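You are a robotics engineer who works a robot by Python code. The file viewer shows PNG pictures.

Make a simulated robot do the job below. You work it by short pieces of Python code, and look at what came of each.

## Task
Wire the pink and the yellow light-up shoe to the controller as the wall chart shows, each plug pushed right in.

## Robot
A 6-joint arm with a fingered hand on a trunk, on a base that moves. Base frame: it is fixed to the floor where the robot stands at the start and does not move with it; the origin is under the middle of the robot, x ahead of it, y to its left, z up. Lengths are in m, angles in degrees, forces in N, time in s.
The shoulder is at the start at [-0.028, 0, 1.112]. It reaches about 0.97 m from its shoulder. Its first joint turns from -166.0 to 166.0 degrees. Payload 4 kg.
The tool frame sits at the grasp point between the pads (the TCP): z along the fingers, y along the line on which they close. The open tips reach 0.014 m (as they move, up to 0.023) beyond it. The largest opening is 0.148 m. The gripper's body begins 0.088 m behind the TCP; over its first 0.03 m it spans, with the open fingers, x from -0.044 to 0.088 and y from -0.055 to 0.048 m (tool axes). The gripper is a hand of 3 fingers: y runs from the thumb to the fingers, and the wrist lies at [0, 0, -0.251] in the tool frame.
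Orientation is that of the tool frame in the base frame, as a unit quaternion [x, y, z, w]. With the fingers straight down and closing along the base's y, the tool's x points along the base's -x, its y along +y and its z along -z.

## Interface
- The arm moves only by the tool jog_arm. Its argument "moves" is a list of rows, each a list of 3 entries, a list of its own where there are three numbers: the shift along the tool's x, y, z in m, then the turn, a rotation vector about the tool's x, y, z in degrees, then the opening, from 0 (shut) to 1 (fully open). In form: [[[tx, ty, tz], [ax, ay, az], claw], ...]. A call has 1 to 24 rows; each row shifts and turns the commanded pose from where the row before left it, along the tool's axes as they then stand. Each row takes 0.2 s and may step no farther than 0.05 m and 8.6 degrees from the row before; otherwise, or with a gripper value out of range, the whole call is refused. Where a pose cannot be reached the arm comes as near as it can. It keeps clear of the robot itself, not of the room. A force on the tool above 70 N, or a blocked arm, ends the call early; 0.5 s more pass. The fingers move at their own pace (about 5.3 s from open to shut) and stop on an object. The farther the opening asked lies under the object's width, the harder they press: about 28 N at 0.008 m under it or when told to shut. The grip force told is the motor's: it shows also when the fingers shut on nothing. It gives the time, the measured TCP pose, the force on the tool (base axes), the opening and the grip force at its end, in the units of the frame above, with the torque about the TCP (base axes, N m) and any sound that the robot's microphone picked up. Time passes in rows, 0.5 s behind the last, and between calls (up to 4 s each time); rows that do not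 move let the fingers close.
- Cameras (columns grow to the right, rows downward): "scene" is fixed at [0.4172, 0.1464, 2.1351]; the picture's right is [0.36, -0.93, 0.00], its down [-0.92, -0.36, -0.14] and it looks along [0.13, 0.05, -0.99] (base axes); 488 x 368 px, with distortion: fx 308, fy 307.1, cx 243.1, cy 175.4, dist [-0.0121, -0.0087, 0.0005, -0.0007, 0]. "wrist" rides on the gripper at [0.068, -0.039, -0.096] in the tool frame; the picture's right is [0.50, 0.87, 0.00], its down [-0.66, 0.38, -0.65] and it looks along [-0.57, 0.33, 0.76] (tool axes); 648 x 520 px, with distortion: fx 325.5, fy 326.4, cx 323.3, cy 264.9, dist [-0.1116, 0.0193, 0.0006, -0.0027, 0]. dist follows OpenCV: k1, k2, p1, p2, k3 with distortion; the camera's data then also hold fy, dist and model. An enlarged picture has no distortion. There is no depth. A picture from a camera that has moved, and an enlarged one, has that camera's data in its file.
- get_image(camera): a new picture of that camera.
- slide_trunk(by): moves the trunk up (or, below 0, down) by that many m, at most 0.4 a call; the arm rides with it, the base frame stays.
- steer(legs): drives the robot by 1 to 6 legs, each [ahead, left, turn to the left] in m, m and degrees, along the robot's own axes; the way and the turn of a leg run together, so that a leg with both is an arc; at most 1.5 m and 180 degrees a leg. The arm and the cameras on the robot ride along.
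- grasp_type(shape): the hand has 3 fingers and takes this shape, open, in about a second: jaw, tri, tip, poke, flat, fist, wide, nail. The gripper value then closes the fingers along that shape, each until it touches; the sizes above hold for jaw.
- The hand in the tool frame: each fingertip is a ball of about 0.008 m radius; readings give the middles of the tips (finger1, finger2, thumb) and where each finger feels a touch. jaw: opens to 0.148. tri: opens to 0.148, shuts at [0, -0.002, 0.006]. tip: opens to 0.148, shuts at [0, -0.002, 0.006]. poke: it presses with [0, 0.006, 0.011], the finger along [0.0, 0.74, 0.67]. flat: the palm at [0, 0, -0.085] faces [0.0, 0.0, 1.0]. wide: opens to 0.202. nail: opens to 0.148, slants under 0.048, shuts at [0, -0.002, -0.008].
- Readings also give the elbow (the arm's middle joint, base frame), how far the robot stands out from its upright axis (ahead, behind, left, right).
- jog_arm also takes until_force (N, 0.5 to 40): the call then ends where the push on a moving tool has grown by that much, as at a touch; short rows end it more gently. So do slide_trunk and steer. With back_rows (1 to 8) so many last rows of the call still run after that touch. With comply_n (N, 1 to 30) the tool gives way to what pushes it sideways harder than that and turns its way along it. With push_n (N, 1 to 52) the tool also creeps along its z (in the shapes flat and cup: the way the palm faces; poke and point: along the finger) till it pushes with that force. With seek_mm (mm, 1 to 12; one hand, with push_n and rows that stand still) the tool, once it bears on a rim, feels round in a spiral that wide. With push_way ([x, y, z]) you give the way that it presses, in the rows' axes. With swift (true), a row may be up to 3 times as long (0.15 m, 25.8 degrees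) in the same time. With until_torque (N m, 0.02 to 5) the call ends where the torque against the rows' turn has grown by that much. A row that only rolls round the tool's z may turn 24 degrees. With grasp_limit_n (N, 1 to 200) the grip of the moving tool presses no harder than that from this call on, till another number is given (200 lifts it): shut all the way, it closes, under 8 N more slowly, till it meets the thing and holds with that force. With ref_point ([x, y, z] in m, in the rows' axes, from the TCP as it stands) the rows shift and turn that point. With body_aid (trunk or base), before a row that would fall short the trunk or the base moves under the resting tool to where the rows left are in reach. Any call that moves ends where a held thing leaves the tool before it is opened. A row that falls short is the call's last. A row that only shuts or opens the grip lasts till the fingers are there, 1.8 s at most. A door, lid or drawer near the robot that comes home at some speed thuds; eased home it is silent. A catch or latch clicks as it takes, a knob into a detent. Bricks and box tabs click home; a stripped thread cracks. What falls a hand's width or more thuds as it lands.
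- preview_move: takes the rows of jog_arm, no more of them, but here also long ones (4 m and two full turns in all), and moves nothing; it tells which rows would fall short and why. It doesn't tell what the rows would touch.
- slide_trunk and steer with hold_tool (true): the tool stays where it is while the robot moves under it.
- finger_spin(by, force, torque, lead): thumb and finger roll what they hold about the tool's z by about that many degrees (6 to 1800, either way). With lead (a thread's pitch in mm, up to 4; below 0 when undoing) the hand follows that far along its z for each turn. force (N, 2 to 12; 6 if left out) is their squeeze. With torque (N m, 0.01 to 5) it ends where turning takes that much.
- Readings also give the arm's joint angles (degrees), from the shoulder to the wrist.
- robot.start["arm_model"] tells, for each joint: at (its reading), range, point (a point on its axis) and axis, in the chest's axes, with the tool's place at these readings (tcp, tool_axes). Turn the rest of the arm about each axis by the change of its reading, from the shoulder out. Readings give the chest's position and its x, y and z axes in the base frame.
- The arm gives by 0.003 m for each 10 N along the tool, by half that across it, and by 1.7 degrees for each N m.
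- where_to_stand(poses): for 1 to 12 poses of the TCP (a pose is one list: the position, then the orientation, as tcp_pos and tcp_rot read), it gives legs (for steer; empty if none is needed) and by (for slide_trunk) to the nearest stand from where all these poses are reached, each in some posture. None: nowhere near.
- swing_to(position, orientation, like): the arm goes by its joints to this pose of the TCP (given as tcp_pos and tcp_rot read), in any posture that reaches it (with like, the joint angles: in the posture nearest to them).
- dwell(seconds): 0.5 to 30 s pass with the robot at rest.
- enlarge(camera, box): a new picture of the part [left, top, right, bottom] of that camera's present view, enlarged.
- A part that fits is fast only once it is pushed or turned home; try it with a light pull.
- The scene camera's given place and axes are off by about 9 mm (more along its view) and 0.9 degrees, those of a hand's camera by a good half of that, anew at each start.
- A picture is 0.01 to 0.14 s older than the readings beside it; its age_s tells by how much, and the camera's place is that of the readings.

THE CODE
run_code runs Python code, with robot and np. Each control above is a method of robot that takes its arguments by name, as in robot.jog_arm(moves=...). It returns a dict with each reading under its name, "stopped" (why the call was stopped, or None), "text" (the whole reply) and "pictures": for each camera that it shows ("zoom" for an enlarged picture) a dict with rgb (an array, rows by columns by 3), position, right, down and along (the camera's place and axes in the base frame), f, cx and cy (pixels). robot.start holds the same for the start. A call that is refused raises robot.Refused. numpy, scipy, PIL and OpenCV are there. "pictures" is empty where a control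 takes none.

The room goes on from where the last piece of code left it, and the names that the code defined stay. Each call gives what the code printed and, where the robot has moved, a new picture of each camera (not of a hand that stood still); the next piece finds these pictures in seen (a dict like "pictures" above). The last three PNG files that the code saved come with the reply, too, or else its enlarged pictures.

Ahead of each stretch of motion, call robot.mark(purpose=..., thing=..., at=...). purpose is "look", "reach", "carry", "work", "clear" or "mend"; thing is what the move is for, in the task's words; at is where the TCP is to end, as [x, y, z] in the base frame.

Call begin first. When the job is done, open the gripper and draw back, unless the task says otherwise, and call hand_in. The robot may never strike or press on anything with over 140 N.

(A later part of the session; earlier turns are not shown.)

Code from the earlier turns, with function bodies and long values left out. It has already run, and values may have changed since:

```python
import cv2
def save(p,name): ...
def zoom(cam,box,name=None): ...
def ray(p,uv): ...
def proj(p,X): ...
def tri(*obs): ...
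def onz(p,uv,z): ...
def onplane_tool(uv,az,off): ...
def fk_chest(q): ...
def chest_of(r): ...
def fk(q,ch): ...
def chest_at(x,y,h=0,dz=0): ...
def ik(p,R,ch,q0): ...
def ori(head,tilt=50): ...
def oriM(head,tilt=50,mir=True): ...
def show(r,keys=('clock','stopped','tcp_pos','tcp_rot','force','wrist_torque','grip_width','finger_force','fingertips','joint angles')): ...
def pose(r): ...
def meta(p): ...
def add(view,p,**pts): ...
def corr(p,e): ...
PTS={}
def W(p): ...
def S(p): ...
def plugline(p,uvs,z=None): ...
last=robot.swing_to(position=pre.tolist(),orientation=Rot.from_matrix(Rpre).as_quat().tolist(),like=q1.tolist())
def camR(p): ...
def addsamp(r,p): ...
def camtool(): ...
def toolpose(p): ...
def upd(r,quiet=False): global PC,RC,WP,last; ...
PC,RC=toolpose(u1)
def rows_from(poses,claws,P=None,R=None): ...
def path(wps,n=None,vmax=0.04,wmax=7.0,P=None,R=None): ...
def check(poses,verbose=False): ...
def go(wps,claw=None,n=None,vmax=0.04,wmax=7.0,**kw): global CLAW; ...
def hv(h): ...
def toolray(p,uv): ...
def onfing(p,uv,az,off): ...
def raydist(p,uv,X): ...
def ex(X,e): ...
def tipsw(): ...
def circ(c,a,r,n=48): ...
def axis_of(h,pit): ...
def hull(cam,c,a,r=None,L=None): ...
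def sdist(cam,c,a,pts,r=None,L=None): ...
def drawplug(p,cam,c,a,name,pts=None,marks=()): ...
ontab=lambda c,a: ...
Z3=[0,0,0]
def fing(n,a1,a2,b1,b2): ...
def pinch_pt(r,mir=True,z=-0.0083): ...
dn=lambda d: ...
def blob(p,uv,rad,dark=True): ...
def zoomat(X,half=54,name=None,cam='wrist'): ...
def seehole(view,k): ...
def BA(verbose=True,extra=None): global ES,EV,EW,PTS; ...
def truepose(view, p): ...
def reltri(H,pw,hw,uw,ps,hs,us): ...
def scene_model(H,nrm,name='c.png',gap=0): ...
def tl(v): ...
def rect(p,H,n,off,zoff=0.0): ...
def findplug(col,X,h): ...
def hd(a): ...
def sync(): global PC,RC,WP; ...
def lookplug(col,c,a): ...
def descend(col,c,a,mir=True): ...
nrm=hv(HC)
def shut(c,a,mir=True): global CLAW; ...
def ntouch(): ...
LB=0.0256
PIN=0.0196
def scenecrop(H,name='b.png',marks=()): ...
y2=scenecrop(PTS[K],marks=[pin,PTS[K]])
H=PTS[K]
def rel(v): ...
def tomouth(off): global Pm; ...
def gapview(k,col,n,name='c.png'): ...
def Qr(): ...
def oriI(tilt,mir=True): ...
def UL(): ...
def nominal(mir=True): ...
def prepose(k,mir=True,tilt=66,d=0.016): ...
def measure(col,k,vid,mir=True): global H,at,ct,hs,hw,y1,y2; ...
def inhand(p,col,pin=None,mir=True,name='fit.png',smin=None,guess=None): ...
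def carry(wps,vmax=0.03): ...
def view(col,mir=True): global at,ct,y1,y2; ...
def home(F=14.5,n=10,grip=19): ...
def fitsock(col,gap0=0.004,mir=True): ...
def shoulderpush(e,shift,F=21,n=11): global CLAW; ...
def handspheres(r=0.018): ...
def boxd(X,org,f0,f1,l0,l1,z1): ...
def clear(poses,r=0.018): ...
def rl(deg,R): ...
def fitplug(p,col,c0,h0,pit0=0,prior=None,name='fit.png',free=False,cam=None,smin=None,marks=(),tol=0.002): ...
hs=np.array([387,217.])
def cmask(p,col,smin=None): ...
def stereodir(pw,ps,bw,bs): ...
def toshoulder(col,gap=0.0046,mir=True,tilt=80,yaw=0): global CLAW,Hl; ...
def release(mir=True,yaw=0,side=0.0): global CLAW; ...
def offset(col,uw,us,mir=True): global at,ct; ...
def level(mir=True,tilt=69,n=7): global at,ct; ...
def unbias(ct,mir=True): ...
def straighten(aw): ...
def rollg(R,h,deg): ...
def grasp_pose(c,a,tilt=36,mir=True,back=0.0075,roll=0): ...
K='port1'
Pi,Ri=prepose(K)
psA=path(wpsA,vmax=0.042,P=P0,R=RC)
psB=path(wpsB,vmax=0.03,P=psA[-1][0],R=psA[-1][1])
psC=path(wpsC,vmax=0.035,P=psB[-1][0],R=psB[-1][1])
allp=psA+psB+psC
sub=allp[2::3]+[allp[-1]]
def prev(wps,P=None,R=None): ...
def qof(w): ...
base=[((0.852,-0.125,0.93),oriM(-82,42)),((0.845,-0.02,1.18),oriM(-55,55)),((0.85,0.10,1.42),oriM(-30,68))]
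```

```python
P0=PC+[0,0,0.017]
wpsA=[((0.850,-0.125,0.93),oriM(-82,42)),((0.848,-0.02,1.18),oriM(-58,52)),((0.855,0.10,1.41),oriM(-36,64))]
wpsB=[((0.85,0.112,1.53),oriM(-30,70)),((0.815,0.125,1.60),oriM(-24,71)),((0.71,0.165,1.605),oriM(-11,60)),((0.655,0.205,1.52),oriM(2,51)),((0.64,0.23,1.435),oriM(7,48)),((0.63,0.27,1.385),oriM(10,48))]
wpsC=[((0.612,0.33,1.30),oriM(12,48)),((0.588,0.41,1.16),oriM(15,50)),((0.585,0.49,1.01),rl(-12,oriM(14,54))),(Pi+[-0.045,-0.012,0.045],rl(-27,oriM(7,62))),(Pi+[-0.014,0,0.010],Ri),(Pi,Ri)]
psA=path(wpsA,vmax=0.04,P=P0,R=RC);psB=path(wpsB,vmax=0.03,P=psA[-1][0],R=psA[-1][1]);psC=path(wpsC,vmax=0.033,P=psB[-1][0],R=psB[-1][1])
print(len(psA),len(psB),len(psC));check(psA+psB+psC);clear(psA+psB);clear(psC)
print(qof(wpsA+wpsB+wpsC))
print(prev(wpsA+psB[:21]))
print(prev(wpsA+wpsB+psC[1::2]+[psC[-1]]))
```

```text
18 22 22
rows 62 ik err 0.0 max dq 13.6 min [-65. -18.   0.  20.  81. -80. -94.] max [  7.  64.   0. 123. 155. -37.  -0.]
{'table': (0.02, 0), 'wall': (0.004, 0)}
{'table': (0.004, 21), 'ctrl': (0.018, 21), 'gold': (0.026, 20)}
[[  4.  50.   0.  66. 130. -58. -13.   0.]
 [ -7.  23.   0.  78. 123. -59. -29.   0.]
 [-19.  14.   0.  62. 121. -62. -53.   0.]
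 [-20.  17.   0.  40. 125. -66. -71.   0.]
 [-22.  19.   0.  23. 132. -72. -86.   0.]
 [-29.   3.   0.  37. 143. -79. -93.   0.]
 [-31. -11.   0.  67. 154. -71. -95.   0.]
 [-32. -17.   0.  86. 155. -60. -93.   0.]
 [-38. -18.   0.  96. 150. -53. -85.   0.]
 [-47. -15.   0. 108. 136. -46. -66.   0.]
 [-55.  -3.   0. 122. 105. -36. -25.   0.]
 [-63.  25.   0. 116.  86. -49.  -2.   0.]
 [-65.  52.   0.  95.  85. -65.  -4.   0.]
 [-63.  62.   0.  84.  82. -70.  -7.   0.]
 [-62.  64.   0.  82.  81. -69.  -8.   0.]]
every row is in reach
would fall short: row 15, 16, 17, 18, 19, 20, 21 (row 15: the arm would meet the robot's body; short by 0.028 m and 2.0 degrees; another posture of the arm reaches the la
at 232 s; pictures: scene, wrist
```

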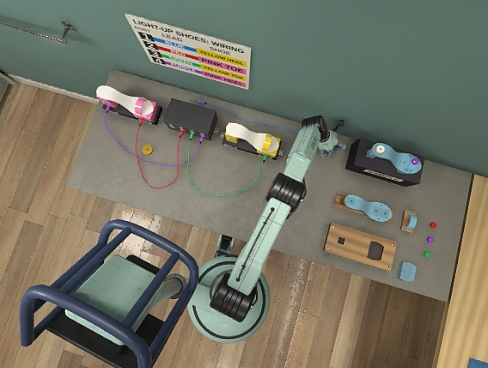

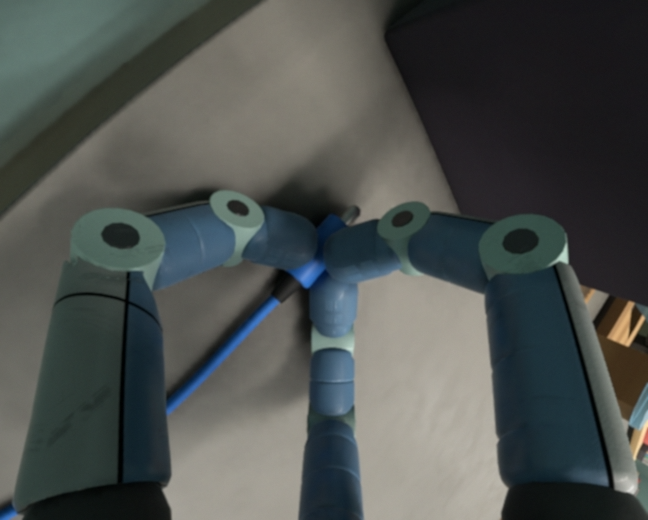

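```python
wpsC=[((0.615,0.325,1.30),oriM(12,48)),((0.60,0.385,1.16),oriM(17,49)),((0.595,0.45,1.01),rl(-8,oriM(19,52))),(Pi+[-0.058,-0.025,0.055],rl(-24,oriM(11,60))),(Pi+[-0.014,0,0.010],Ri),(Pi,Ri)]
psC=path(wpsC,vmax=0.033,P=psB[-1][0],R=psB[-1][1]);print(len(psC))
print(qof(wpsA+wpsB+psC)[9:])
print(prev(wpsA+wpsB+psC[3:18]))
print(prev(wpsA+wpsB+psC[1::2]+[psC[-1]]));clear(psC)
```

```text
22
[[-38. -18.   0.  97. 149. -53. -84.   0.]
 [-40. -17.   0.  99. 146. -51. -80.   0.]
 [-43. -17.   0. 103. 142. -49. -75.   0.]
 [-45. -16.   0. 107. 139. -46. -69.   0.]
 [-47. -15.   0. 111. 134. -43. -64.   0.]
 [-48. -13.   0. 115. 130. -39. -57.   0.]
 [-49. -11.   0. 118. 124. -36. -50.   0.]
 [-49.  -9.   0. 121. 117. -33. -42.   0.]
 [-50.  -6.   0. 124. 109. -31. -33.   0.]
 [-51.  -2.   0. 125. 100. -31. -23.   0.]
 [-53.   2.   0. 126.  92. -32. -14.   0.]
 [-54.   7.   0. 127.  85. -34.  -6.   0.]
 [-55.  12.   0. 126.  79. -36.  -0.   0.]
 [-56.  17.   0. 125.  75. -39.   4.   0.]
 [-59.  24.   0. 122.  76. -44.   5.   0.]
 [-61.  31.   0. 117.  78. -50.   5.   0.]
 [-63.  39.   0. 110.  80. -55.   3.   0.]
 [-64.  45.   0. 104.  82. -59.  -0.   0.]
 [-65.  53.   0.  96.  83. -65.  -3.   0.]
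 [-63.  60.   0.  86.  82. -69.  -6.   0.]
 [-62.  63.   0.  83.  81. -70.  -7.   0.]
 [-62.  64.   0.  82.  81. -69.  -8.   0.]]
every row is in reach
every row is in reach
{'table': (0.004, 21), 'ctrl': (0.018, 21), 'gold': (0.026, 20)}
at 232 s; pictures: scene, wrist
```

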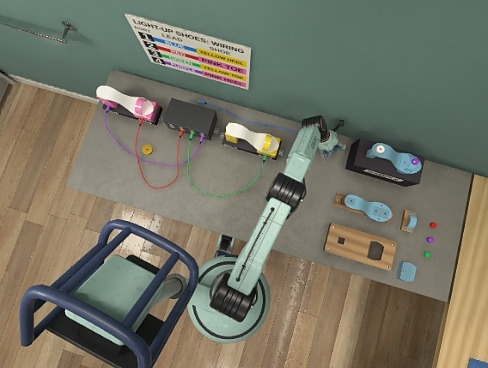

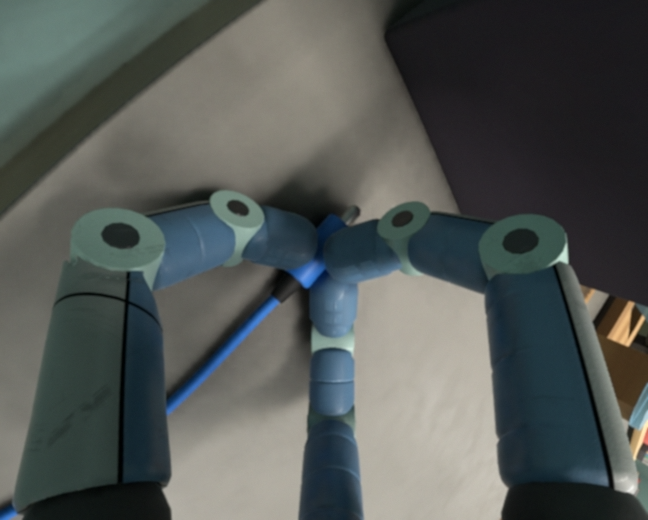

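```python
robot.mark(purpose='carry',thing='blue lead plug to controller port 1',at=Pi.tolist())
lift=[(PC+[-z*0.2,0,z],RC) for z in (0.003,0.009,0.018,0.028)]
upd(robot.jog_arm(moves=rows_from(lift,[0.0]*4)))
sync();y1=zoom('wrist',[255,165,425,315],'a.png')
```

```text
clock: 232.9
tcp_pos: [0.858, -0.1458, 0.8366]
force: [0.7, 0.3, -0.4]
wrist_torque: [-0.01, 0.02, 0.0]
grip_width: 0.0083
finger_force: 5.1
fingertips: [[0.0067, 0.0037, -0.0091], [-0.0109, 0.0081, -0.0083], [-0.0004, -0.0146, -0.0088]]
touch: [[0.0023, 0.0017, -0.0019], [-0.0091, 0.0011, -0.0006], [-0.0048, -0.0091, -0.0007]]
joint angles: [7.1, 61.5, 0.0, 55.5, 136.9, -55.7, -12.3]
joints allow a turn about the tool's z of: [180.0, -160.0]
PC [ 0.8587 -0.1446  0.8369]
at 233 s; pictures: scene, wrist, a.png
```

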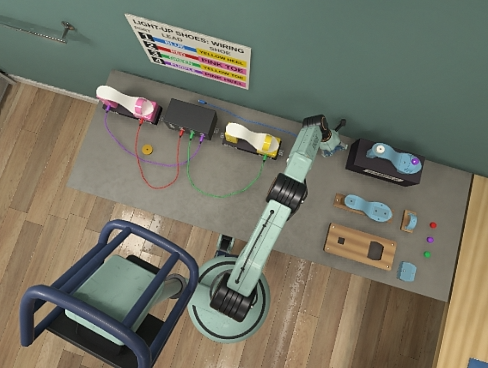

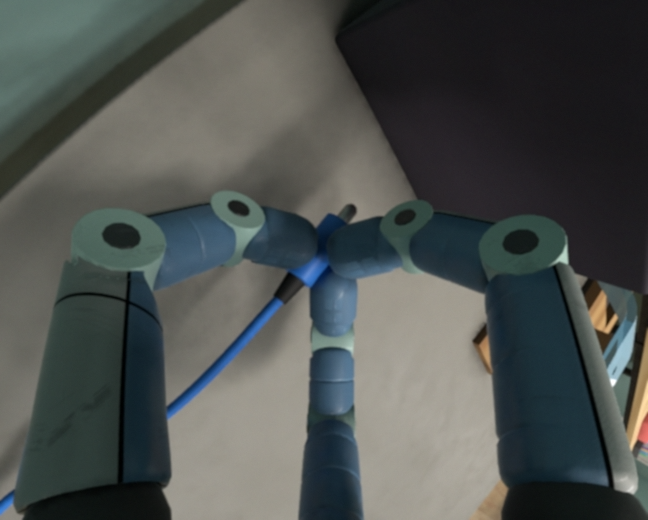

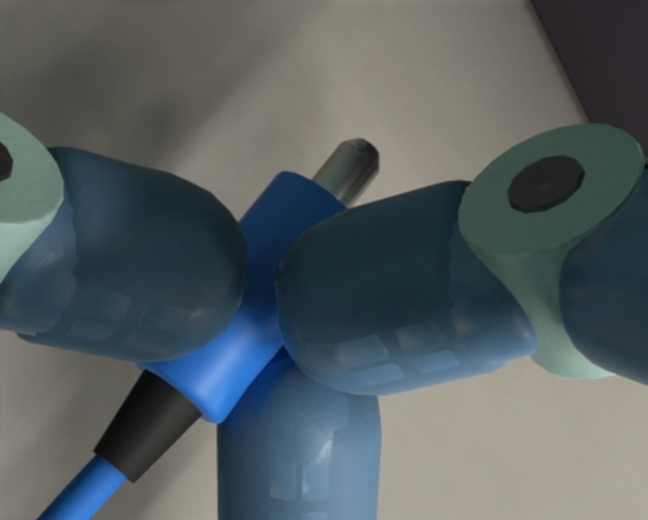

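```python
go(wpsA,vmax=0.034)
sync();y1=zoom('wrist',[255,165,425,315],'a.png');zoom('scene',[150,60,330,196],'b.png');
```

```text
rows 21 ik err 0.0 max dq 4.2 min [-19.  14.   0.  56. 121. -62. -53.] max [  7.  60.   0.  78. 137. -56. -12.]
clock: 237.4
tcp_pos: [0.8539, 0.0968, 1.4095]
force: [-0.2, -0.2, -0.2]
wrist_torque: [-0.01, 0.01, -0.02]
grip_width: 0.0091
finger_force: 4.4
fingertips: [[0.0067, 0.0037, -0.0091], [-0.0109, 0.0081, -0.0083], [-0.0004, -0.0146, -0.0088]]
touch: [[0.0016, 0.0005, -0.0024], [-0.0091, 0.001, -0.0013], [-0.0052, -0.0092, -0.0014]]
joint angles: [-18.8, 13.9, 0.0, 62.1, 121.0, -62.5, -52.8]
joints allow a turn about the tool's z of: [220.0, -120.0]
PC [0.8555 0.0968 1.4093]
err [ 0.0005 -0.0032 -0.0007] [ 0.2185 -0.1448 -0.3204]
at 238 s; pictures: scene, wrist, a.png, b.png
```

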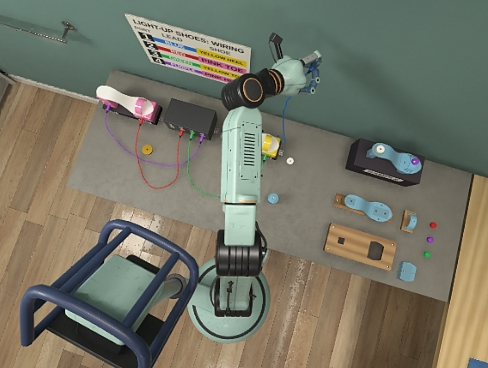

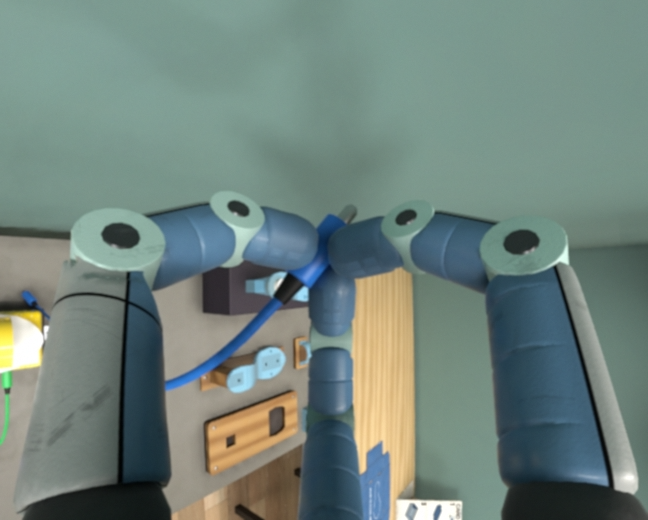

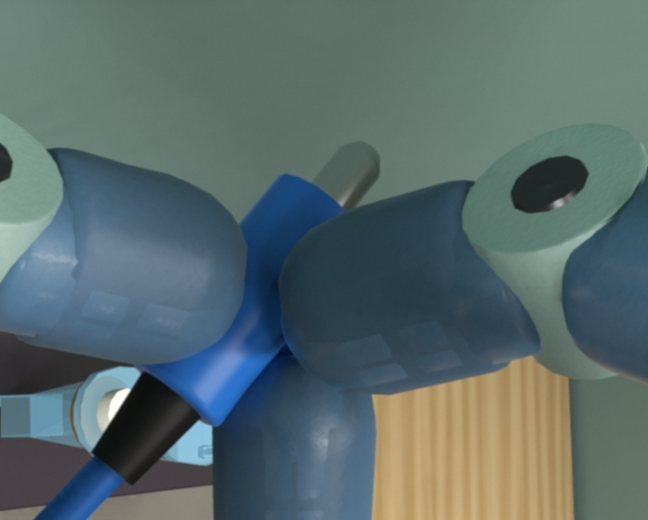

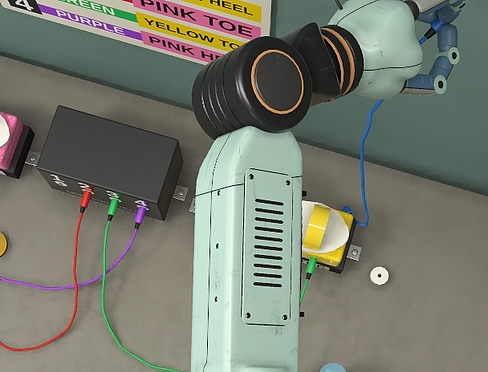

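```python
p=zoom('wrist',[0,265,100,345],'a.png');p2=zoom('scene',[255,105,315,165],'b.png')
for uv in [(25,292),(31,301),(48,317)]:
    print(onz(W(WP),np.array(uv,float),0.807))
```

```text
[0.8322 0.1181 0.807 ]
[0.8179 0.1091 0.807 ]
[0.7916 0.0838 0.807 ]
at 239 s; pictures: a.png, b.png
```

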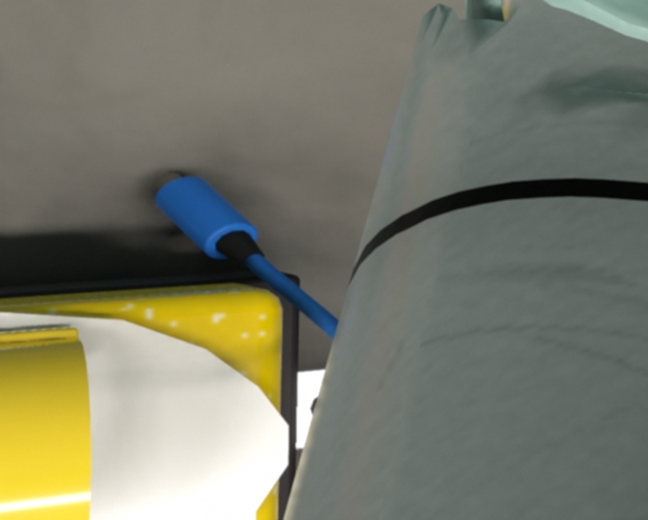

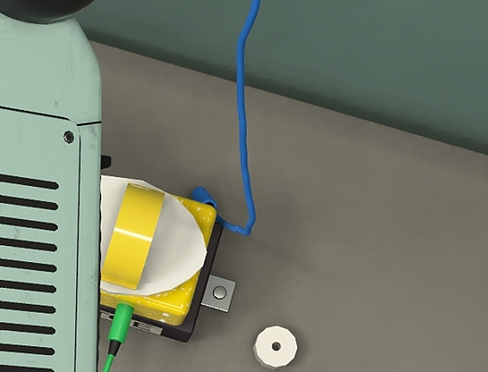

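```python
wpsB=[((0.852,0.095,1.53),oriM(-32,71)),((0.815,0.097,1.603),oriM(-27,74)),((0.715,0.13,1.612),oriM(-15,63)),((0.655,0.195,1.54),oriM(-1,53)),((0.638,0.232,1.43),oriM(6,49))]
psB=path(wpsB,vmax=0.024);print(len(psB));t=prev(psB[:24]);print(t)
assert t.startswith('every') and len(psB)<=24
go(wpsB,vmax=0.024)
sync();y1=zoom('wrist',[255,165,425,315],'a.png');zoom('scene',[150,90,330,226],'b.png');
```

```text
25
every row is in reach
Traceback (most recent call last):
  File "code123", line 3, in <module>
    assert t.startswith('every') and len(psB)<=24
           ^^^^^^^^^^^^^^^^^^^^^^^^^^^^^^^^^^^^^^
AssertionError
at 239 s; pictures: scene, wrist
```

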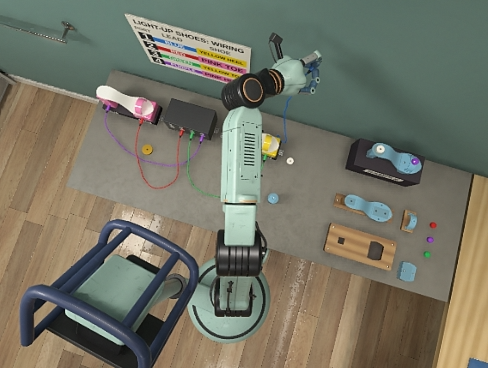

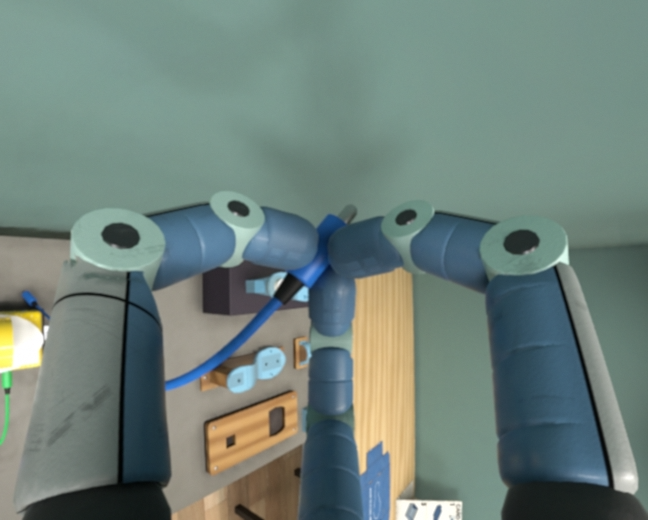

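```python
psB=path(wpsB,vmax=0.0252);assert len(psB)<=24
go(wpsB,vmax=0.0252)
sync();y1=zoom('wrist',[255,165,425,315],'a.png');zoom('scene',[150,90,330,226],'b.png');
```

```text
rows 24 ik err 0.0 max dq 6.3 min [-34. -18.   0.  29. 121. -77. -93.] max [-19.  18.   0.  89. 152. -59. -53.]
clock: 244.5
tcp_pos: [0.6355, 0.2306, 1.4319]
force: [-0.6, -0.4, -0.5]
wrist_torque: [-0.03, -0.01, 0.0]
grip_width: 0.0092
finger_force: 4.9
fingertips: [[0.0067, 0.0037, -0.0091], [-0.0109, 0.0081, -0.0083], [-0.0004, -0.0146, -0.0088]]
touch: [[0.002, 0.001, -0.0017], [-0.0094, 0.0012, -0.0005], [-0.0049, -0.0088, -0.0021]]
joint angles: [-33.6, -18.2, 0.0, 88.8, 152.0, -58.8, -89.3]
joints allow a turn about the tool's z of: [260.0, -80.0]
PC [0.6357 0.2307 1.433 ]
err [-0.0023 -0.0013  0.003 ] [-0.0713 -0.0573  0.3885]
at 245 s; pictures: scene, wrist, a.png, b.png
```

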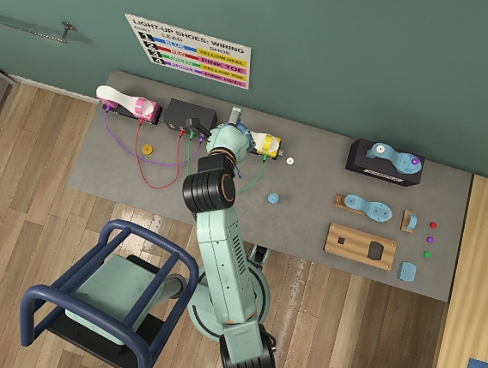

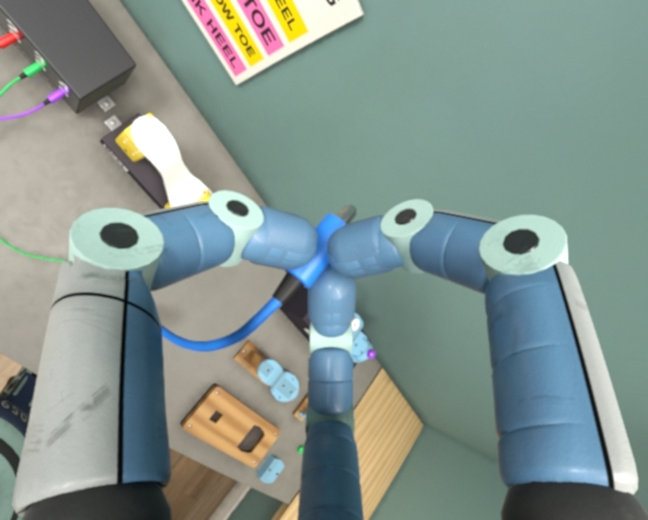

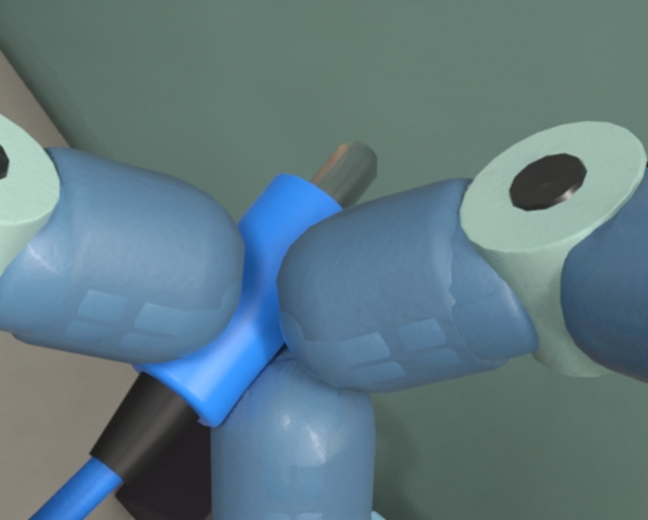

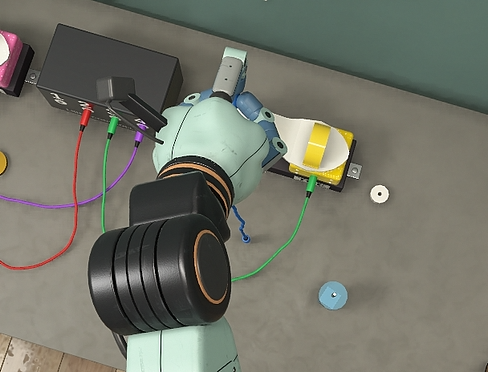

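```python
p2=zoom('scene',[215,155,265,193],'b.png')
m=cmask(p2,'blue',120);dt=cv2.distanceTransform(m,cv2.DIST_L2,5);v,u=np.unravel_index(dt.argmax(),dt.shape);print(u,v,onz(S(p2),np.array([u,v],float),0.825))
```

```text
201 226 [0.5821 0.2247 0.825 ]
at 246 s; pictures: b.png
```

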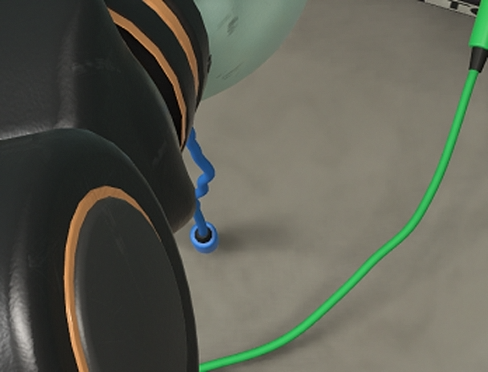

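```python
ct,at=inhand(y1,'blue',pin=np.array([354,164.]),smin=150)
ctB,atB=ct.copy(),at.copy();print(ct,at,nominal())
wpsC=[((0.632,0.29,1.39),oriM(10,47)),((0.618,0.335,1.30),oriM(13,47)),((0.60,0.385,1.16),oriM(17,49)),((0.595,0.45,1.01),rl(-8,oriM(19,52))),(Pi+[-0.058,-0.025,0.055],rl(-24,oriM(11,60))),(Pi+[-0.014,0,0.010],Ri),(Pi,Ri)]
psC=path(wpsC,vmax=0.036);print(len(psC));print(prev(psC[:24]));check(psC);clear(psC)
```

```text
plug c [0.632  0.231  1.4309] head 13.0 pitch 8.2 med|d| 0.84 n 286
in hand: top -0.0039 left 0.0007 z -0.0012 | rel tilt 40.8 yaw 6.5
[-0.003  -0.0026 -0.0012] [0.7084 0.2777 0.6489] (array([-0.0029, -0.0016, -0.0015]), array([0.607 , 0.3505, 0.7133]))
22
every row is in reach
rows 22 ik err 0.0 max dq 11.1 min [-65. -18.   0.  82.  75. -70. -89.] max [-34.  64.   0. 127. 152. -31.   5.]
{'table': (0.004, 21), 'ctrl': (0.018, 21), 'gold': (0.026, 20)}
at 246 s; pictures: scene, wrist, fit.png
```

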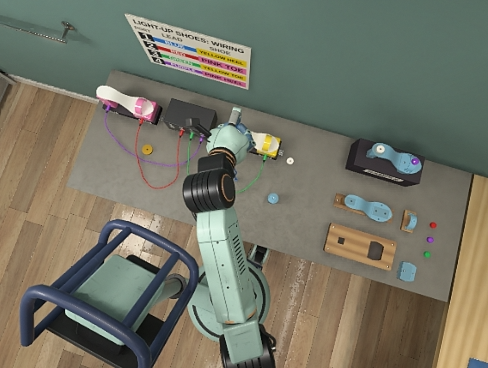

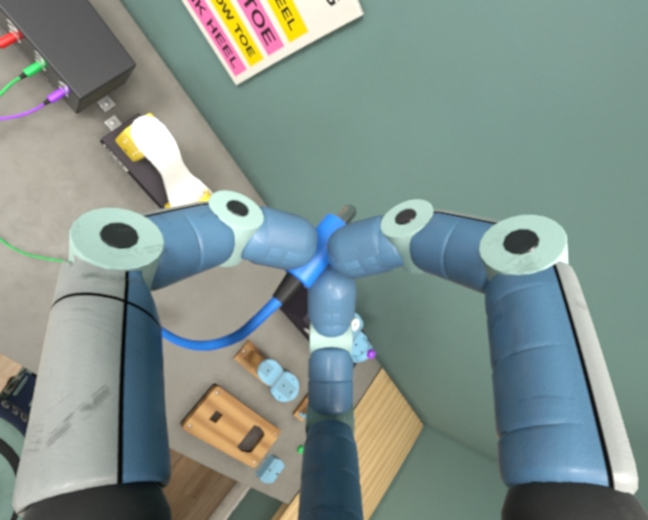

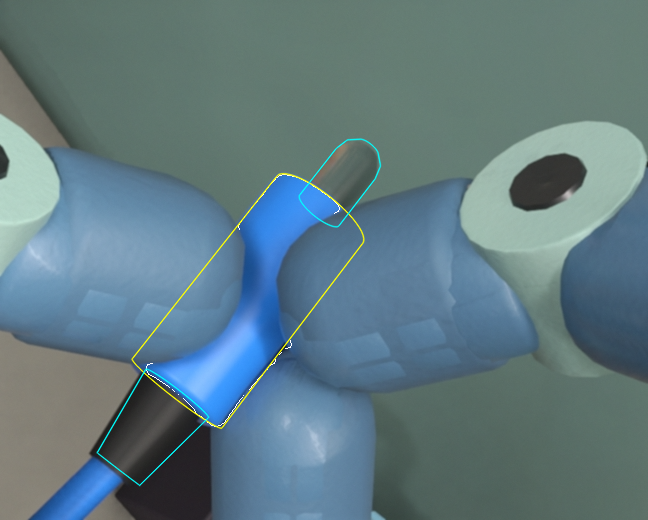

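```python
Ri=oriI(65);Pi=PTS[K]-0.016*nrm-Ri@(ctB+atB*PIN)
wpsC=[((0.632,0.29,1.39),oriM(10,47)),((0.618,0.335,1.30),oriM(13,47)),((0.60,0.385,1.16),oriM(17,49)),((0.595,0.45,1.01),rl(-8,oriM(19,52))),(Pi+[-0.058,-0.023,0.055],rl(-24,oriM(11,60))),(Pi+[-0.014,0,0.010],Ri),(Pi+[0,0,0.001],Ri)]
psC=path(wpsC,vmax=0.033);assert len(psC)<=24;o=clear(psC,0.014);assert o['table'][0]>0.003
go(wpsC,vmax=0.033)
measure('blue',K,'w7')
```

```text
{'table': (0.009, 23), 'ctrl': (0.018, 23), 'gold': (0.031, 22)}
rows 24 ik err 0.0 max dq 10.1 min [-64. -18.   0.  82.  76. -69. -89.] max [-34.  63.   0. 127. 152. -31.   5.]
clock: 247.3
tcp_pos: [0.6331, 0.2667, 1.4102]
force: [-0.3, -0.2, -0.1]
wrist_torque: [0.04, 0.0, 0.01]
grip_width: 0.0093
finger_force: 5.1
fingertips: [[0.0067, 0.0037, -0.0091], [-0.0109, 0.0081, -0.0083], [-0.0004, -0.0146, -0.0088]]
touch: [[0.0022, 0.0009, -0.0018], [-0.0088, 0.0003, -0.002], [-0.0048, -0.0087, -0.002]]
joint angles: [-38.5, -16.2, 0.0, 90.5, 148.8, -57.9, -84.4]
out of reach, approached as far as the arm can: row 3 (row 3: the arm would meet the robot's body; short by 0.02 m and 1.0 degrees)
joints allow a turn about the tool's z of: [250.0, 0.0]
PC [0.6333 0.2657 1.41  ]
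err [-0.0295 -0.286   0.5557] [29.9325 19.6616 -0.6959]
plug c [0.6296 0.2664 1.4085] head 17.5 pitch 12.0 med|d| 0.60 n 275
in hand: top -0.0036 left 0.0011 z -0.0017 | rel tilt 36.0 yaw 9.2
Traceback (most recent call last):
  File "code127", line 5, in <module>
    measure('blue',K,'w7')
    ~~~~~~~^^^^^^^^^^^^^^^
  File "code73", line 14, in measure
    px=y1['f']/np.linalg.norm(H-y1['position']);hw,ar=blob(y1,proj(W(y1),H),px*0.008)
                                                      ~~~~^^^^^^^^^^^^^^^^^^^^^^^^^^^
  File "code41", line 5, in blob
    lo,hi=np.percentile(g[win],3),np.percentile(g[win],80);m=((g<lo+0.3*(hi-lo))&win).astype(np.uint8)
          ~~~~~~~~~~~~~^^^^^^^^^^
IndexError: index -1 is out of bounds for axis 0 with size 0
at 248 s; pictures: scene, wrist, a.png, fit.png
```

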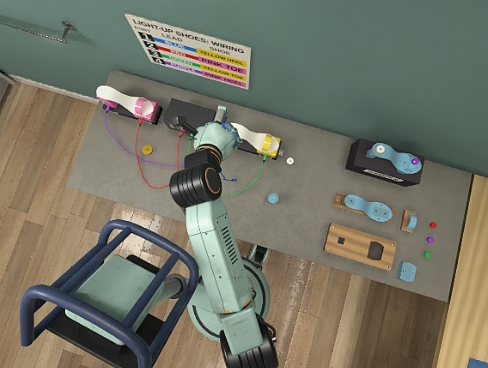

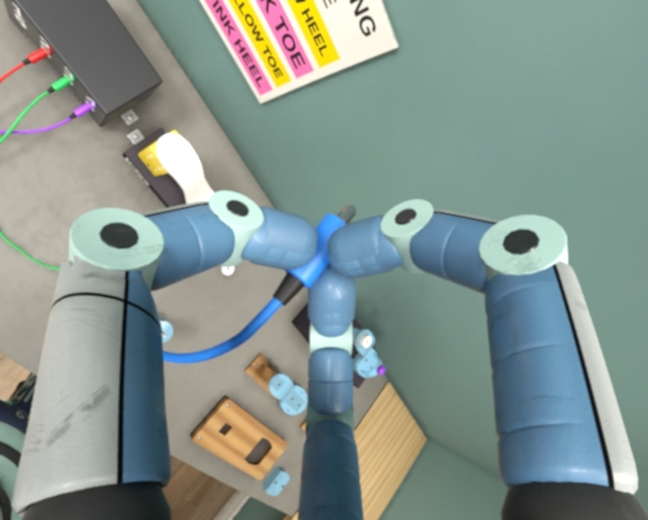

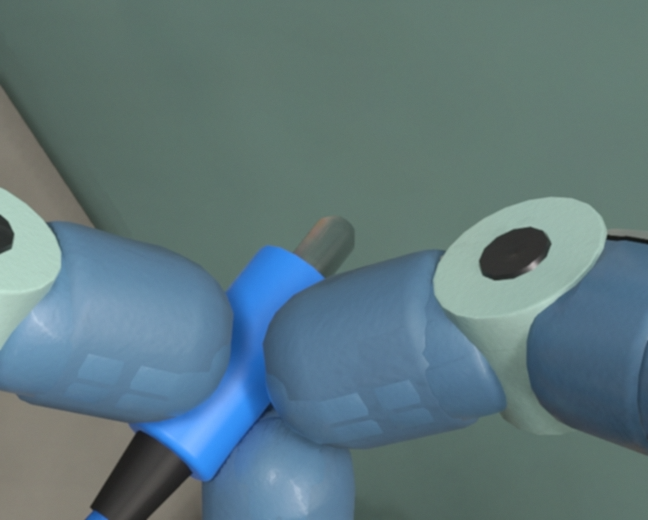

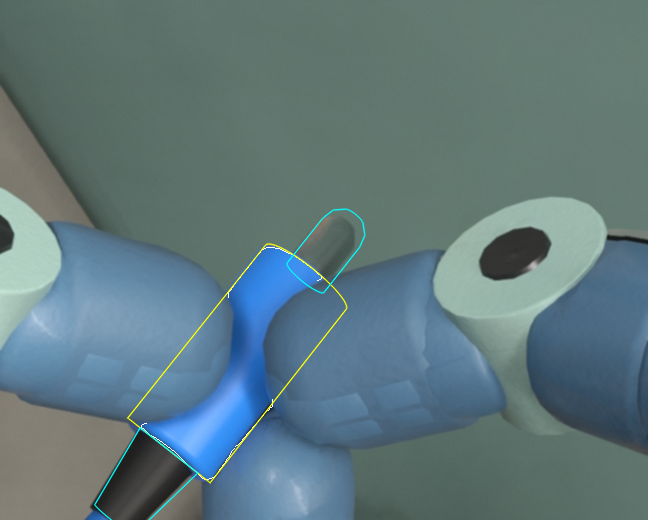

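```python
print(robot.preview_move(moves=[[Z3,Z3,0.0]])['text']);print(tipsw())
p2=zoom('scene',[205,155,265,200],'b.png')
def mk(dy=0,dx=0):
    d=np.array([dx,dy,0])
    return [(np.array((0.634,0.275,1.35))+d*0.5,oriM(13,47)),(np.array((0.628,0.305,1.27))+d,oriM(17,47)),(np.array((0.612,0.36,1.15))+d,oriM(20,49)),(np.array((0.60,0.435,1.01))+d,rl(-8,oriM(20,52))),(Pi+[-0.056,-0.03,0.055]+d,rl(-24,oriM(12,60))),(Pi+[-0.014,0,0.010]+d,Ri),(Pi+[0,0,0.001]+d,Ri)]
for dy in (0,0.01,0.02,0.03):
    for vm in (0.032,0.035):
        ps=path(mk(dy),vmax=vm);print(dy,len(ps),prev(ps[:24]))
check(path(mk(),vmax=0.032),True)
```

```text
every row is in reach
fingertips at the last pose, as now bent (base frame): [[0.633, 0.265, 1.422], [0.626, 0.252, 1.411], [0.622, 0.276, 1.41]]
[[0.6317 0.2658 1.4217]
 [0.6255 0.2521 1.4114]
 [0.6201 0.2765 1.4101]]
0 23 every row is in reach
0 21 every row is in reach
0.01 23 every row is in reach
0.01 21 every row is in reach
0.02 23 every row is in reach
0.02 21 every row is in reach
0.03 23 every row is in reach
0.03 22 every row is in reach
rows 23 ik err 0.0 max dq 14.6 min [-64. -18.   0.  82.  71. -69. -88.] max [-35.  63.   0. 129. 152. -23.   7.]
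[[-38. -17.   0.  92. 149. -57. -85.]
 [-37. -17.   0.  95. 151. -53. -86.]
 [-35. -18.   0. 101. 152. -48. -88.]
 [-36. -18.   0. 106. 152. -43. -87.]
 [-36. -17.   0. 110. 149. -38. -84.]
 [-38. -16.   0. 114. 145. -34. -80.]
 [-39. -15.   0. 118. 139. -30. -72.]
 [-41. -13.   0. 122. 130. -27. -61.]
 [-42. -10.   0. 125. 118. -24. -49.]
 [-44.  -7.   0. 127. 105. -23. -34.]
 [-46.  -3.   0. 129.  93. -25. -21.]
 [-48.   1.   0. 129.  84. -28. -11.]
 [-50.   6.   0. 129.  78. -31.  -3.]
 [-52.  12.   0. 128.  73. -34.   3.]
 [-54.  17.   0. 127.  71. -37.   6.]
 [-57.  24.   0. 123.  73. -44.   7.]
 [-60.  31.   0. 118.  75. -49.   5.]
 [-62.  38.   0. 112.  78. -54.   3.]
 [-63.  45.   0. 105.  81. -59.   1.]
 [-64.  52.   0.  97.  83. -64.  -3.]
 [-63.  60.   0.  87.  83. -69.  -7.]
 [-62.  63.   0.  83.  83. -69.  -8.]
 [-61.  63.   0.  82.  82. -69.  -9.]]
at 249 s; pictures: scene, wrist, b.png
```

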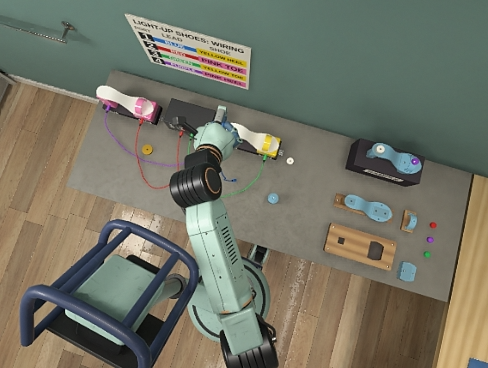

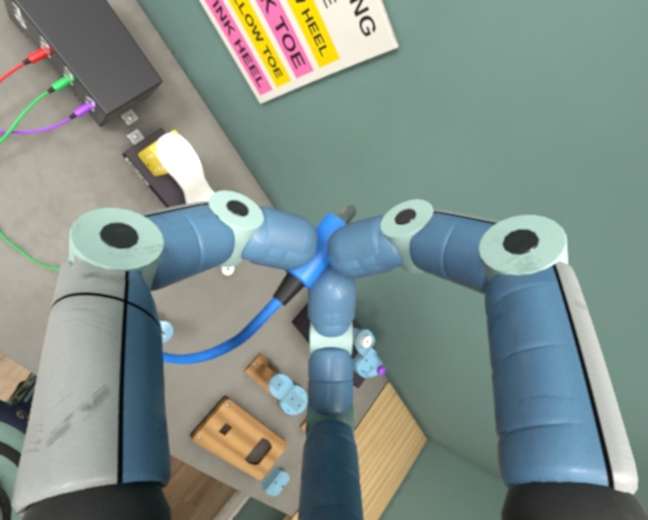

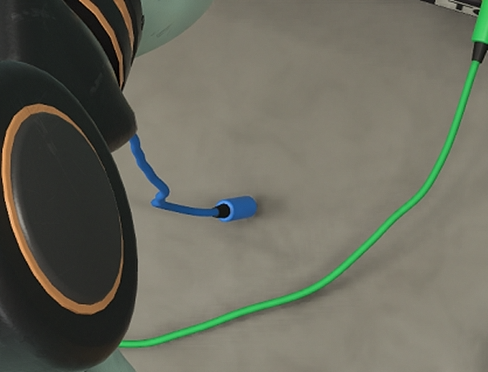

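```python
r=go(mk(),vmax=0.0315)
if np.linalg.norm(PC-Pi)<0.01: measure('blue',K,'w7')
```

```text
rows 23 ik err 0.0 max dq 14.6 min [-64. -18.   0.  82.  71. -69. -88.] max [-35.  63.   0. 129. 152. -23.   7.]
clock: 254.5
tcp_pos: [0.66, 0.5505, 0.8527]
force: [0.5, 0.6, 0.6]
wrist_torque: [0.02, -0.01, 0.02]
grip_width: 0.0092
finger_force: 3.6
fingertips: [[0.0067, 0.0037, -0.0091], [-0.0109, 0.0081, -0.0083], [-0.0004, -0.0146, -0.0088]]
touch: [[0.0033, 0.0007, -0.0004], [-0.0085, 0.0002, -0.0024], [-0.0049, -0.0088, -0.0018]]
joint angles: [-61.6, 63.2, 0.0, 82.2, 82.6, -68.8, -8.5]
joints allow a turn about the tool's z of: [180.0, -160.0]
PC [0.6588 0.5489 0.8554]
err [-0.004  -0.0028  0.001 ] [-0.1494  0.4816 -0.0988]
plug c [0.6542 0.5498 0.8544] head 30.6 pitch 9.6 med|d| 2.02 n 244
in hand: top -0.0022 left 0.0015 z -0.0040 | rel tilt 41.5 yaw 16.5
wrist hole pred [374.9 114.9] seen [382.8 117.2] dia 6.2 pin [329.6 220.4]
scene hole [389.6 223.1] pin pred [299.9 411.7] | fwd 0.0225 left -0.0022 up -0.0017
at 255 s; pictures: scene, wrist, a.png, fit.png, b.png
```

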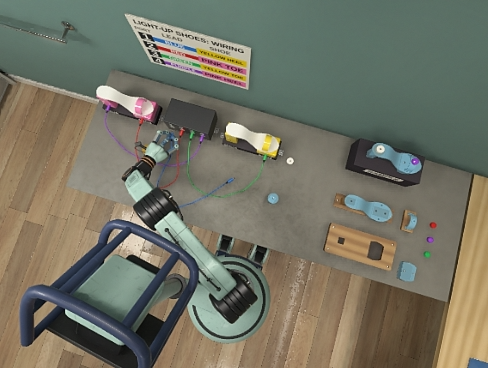

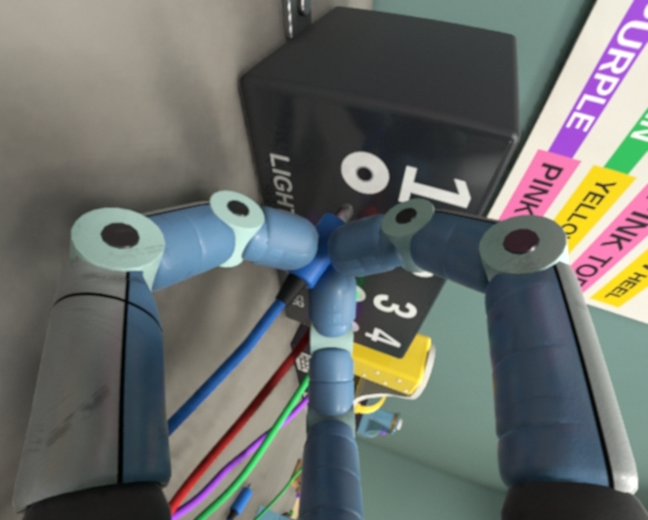

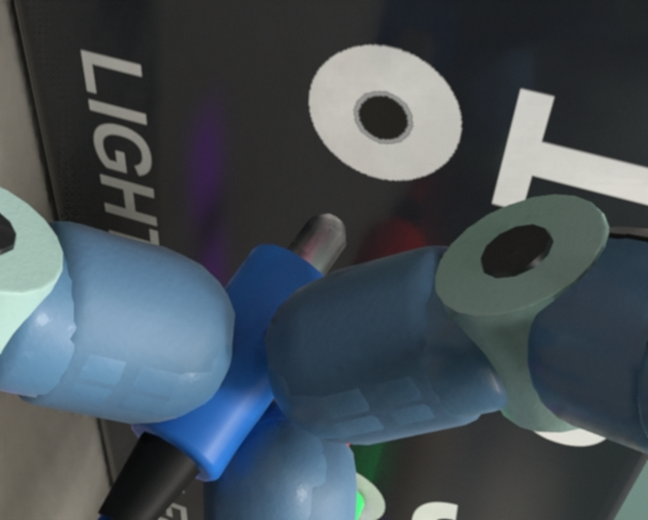

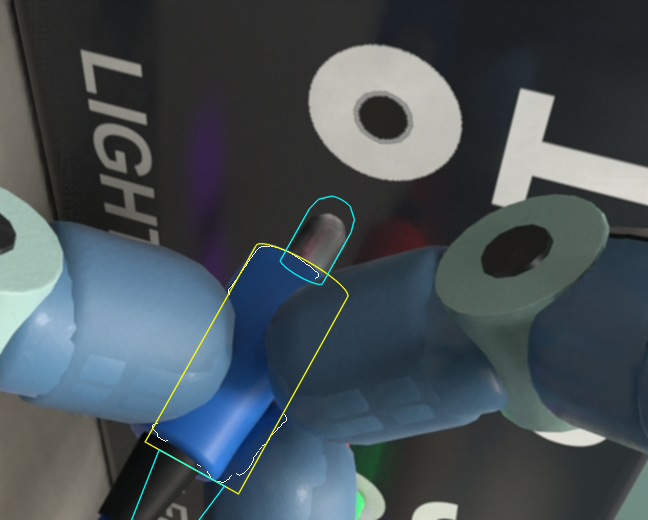

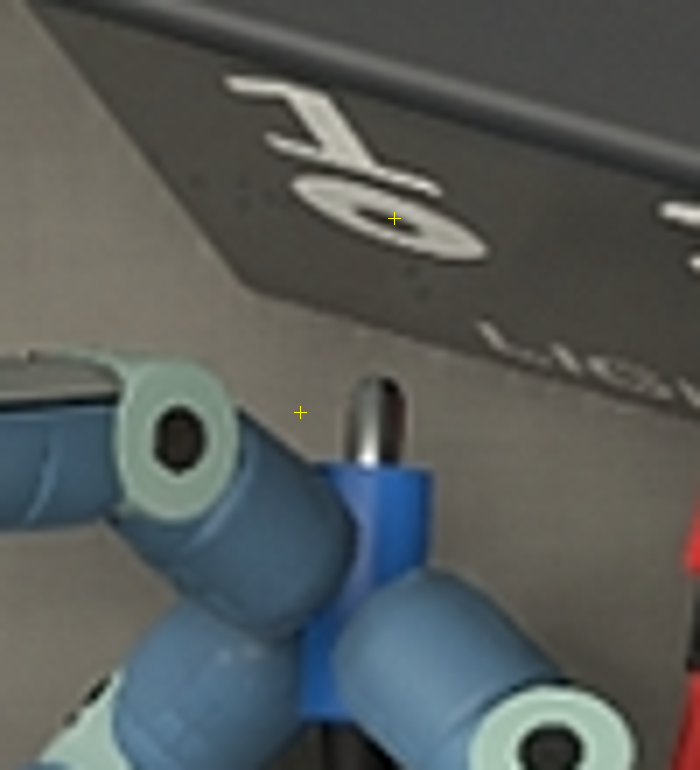

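```python
cmask0=cmask if 'cmask0' not in globals() else cmask0
KEEP=None
def cmask(p,col,smin=None):
    m=cmask0(p,col,smin)
    if KEEP is not None:
        k=np.zeros_like(m);cv2.fillPoly(k,[np.array(KEEP,np.int32)],1);m=m*k
    return m
KEEP=[(120,425),(255,230),(335,272),(276,398),(215,480),(200,486)]
uw=np.array([325,236.]);us=np.array([376,404.]);print(hs);hs=np.array([388.5,220.])
ct,at=inhand(y1,'blue',pin=uw,smin=150,guess=(ctB,atB))
pin=PC+RC@(ct+at*PIN);o,d=ray(W(y1),hw);Hl=o+d*((H-o)@d);print('wrist only',rel(Hl-pin))
pin2,res=reltri(H,y1,hw,uw,y2,hs,us);print('stereo',res,rel(H-pin2))
U,L=UL();aw=RC@at;print('nose up %.1f left %.1f'%tuple(np.degrees(np.arcsin([aw@U,aw@L]))))
cw=PC+RC@ct
print('scene pred',[ (proj(S(y2),cw+aw*s)-proj(S(y2),pin)+us).round() for s in (PIN,LB/2,-LB/2)])
```

```text
[389.5584 223.1017]
plug c [0.6568 0.5473 0.8522] head 19.0 pitch 11.8 med|d| 0.82 n 261
in hand: top -0.0041 left 0.0004 z -0.0004 | rel tilt 46.5 yaw 5.9
wrist only fwd 0.0189 left 0.0040 up 0.0008
stereo [0.0001, 0.0001] fwd 0.0186 left 0.0046 up 0.0009
nose up 17.9 left 6.1
scene pred [array([376., 404.]), array([375., 471.]), array([372., 723.])]
at 255 s; pictures: fit.png
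```

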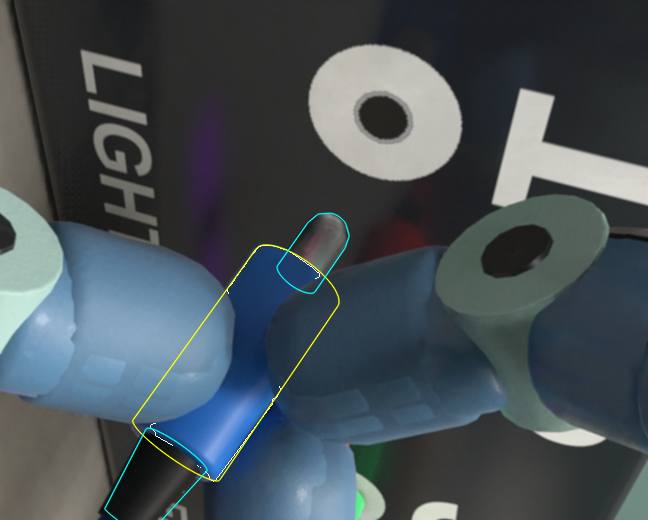

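```python
off=0.2*(Hl-pin)+0.8*(H-pin2)
robot.mark(purpose='work',thing='blue lead plug into controller port 1',at=(PC+off+0.008*nrm).tolist())
tomouth(off)
y1=zoom('wrist',[255,165,425,315],'a.png');y2=scenecrop(H)
```

```text
rows 11 ik err 0.0 max dq 0.7 min [-62.  63.   0.  79.  82. -69. -11.] max [-60.  64.   0.  83.  83. -68.  -8.]
clock: 257.2
tcp_pos: [0.6784, 0.5556, 0.8552]
force: [0.5, -0.1, -0.2]
wrist_torque: [-0.03, 0.01, 0.0]
grip_width: 0.0094
finger_force: 5.2
fingertips: [[0.006, 0.003, -0.011], [-0.0115, 0.007, -0.0076], [-0.0004, -0.0146, -0.0088]]
touch: [[0.0011, -0.0001, -0.0036], [-0.0098, 0.0004, -0.0022], [-0.0046, -0.0096, -0.002]]
joint angles: [-60.3, 64.3, 0.0, 78.8, 82.3, -67.7, -10.9]
joints allow a turn about the tool's z of: [180.0, -160.0]
stopped in row 10: the force on the tool changed by as much as was asked; the commanded pose now lies on the row's line, as far along as the tool got
PC [0.6785 0.5544 0.8532]
err [-0.0017 -0.0005 -0.0031] [ 0.0224 -0.0802 -0.007 ]
depth of pin centre 0.001315422496023443
at 257 s; pictures: scene, wrist, a.png, b.png
```

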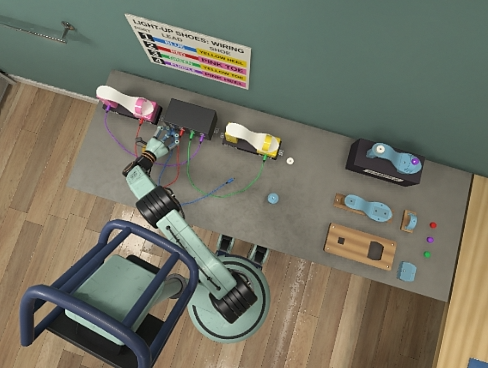

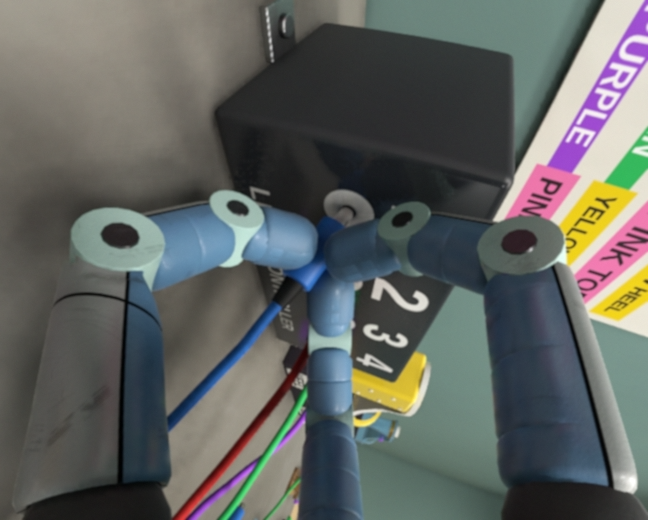

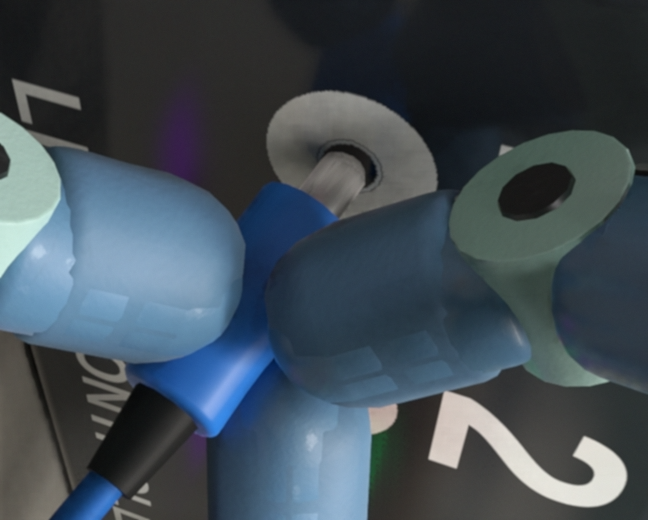

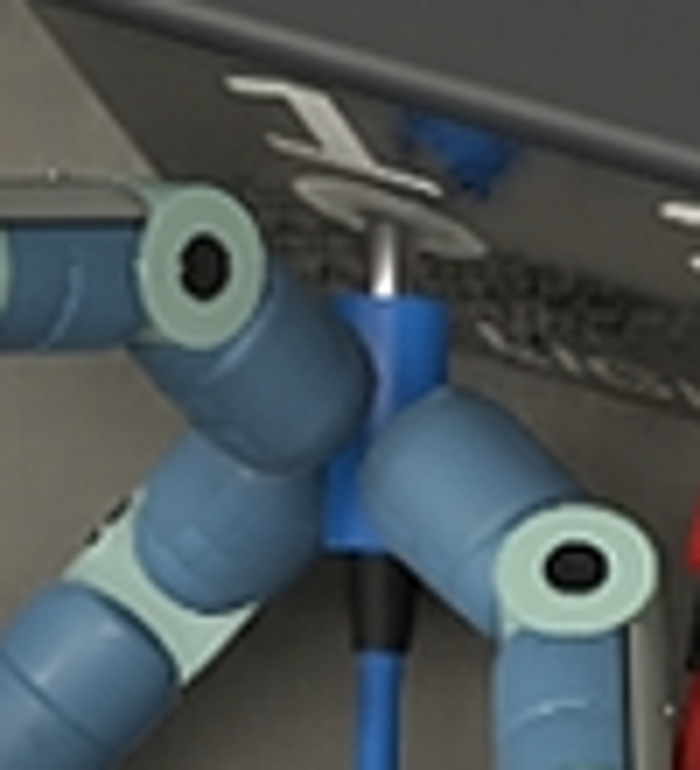

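```python
KEEP=[(120,365),(268,170),(345,216),(276,360),(218,437),(200,440),(190,415),(145,385)]
ct,at=inhand(y1,'blue',pin=np.array([343,174.]),smin=150,guess=(ct,at))
def rep():
    cw=PC+RC@ct;aw=RC@at;U,L=UL()
    print('body front to face %.4f | nose up %.1f nose left %.1f'%((H-cw-aw*LB/2)@nrm,np.degrees(np.arcsin(aw@U)),np.degrees(np.arcsin(aw@L))))
rep()
stereodir((343,174),(388,232),(108,483),(381,651))
pin2,res=reltri(H,y1,(349,165),(343,174),y2,hs,(388,232));print(res,rel(H-pin2))
z=zoom('wrist',[325,190,370,226],'a.png')
```

```text
plug c [0.6746 0.5527 0.8499] head 20.7 pitch 13.3 med|d| 0.69 n 278
in hand: top -0.0048 left 0.0005 z -0.0021 | rel tilt 44.4 yaw 6.4
body front to face 0.0073 | nose up 20.1 nose left 6.6
len 0.0427 nose up 19.3 left 4.3 [0.0, 0.0] [0.0001, 0.0001]
[0.0001, 0.0001] fwd 0.0012 left 0.0003 up 0.0002
at 257 s; pictures: fit.png, a.png
```

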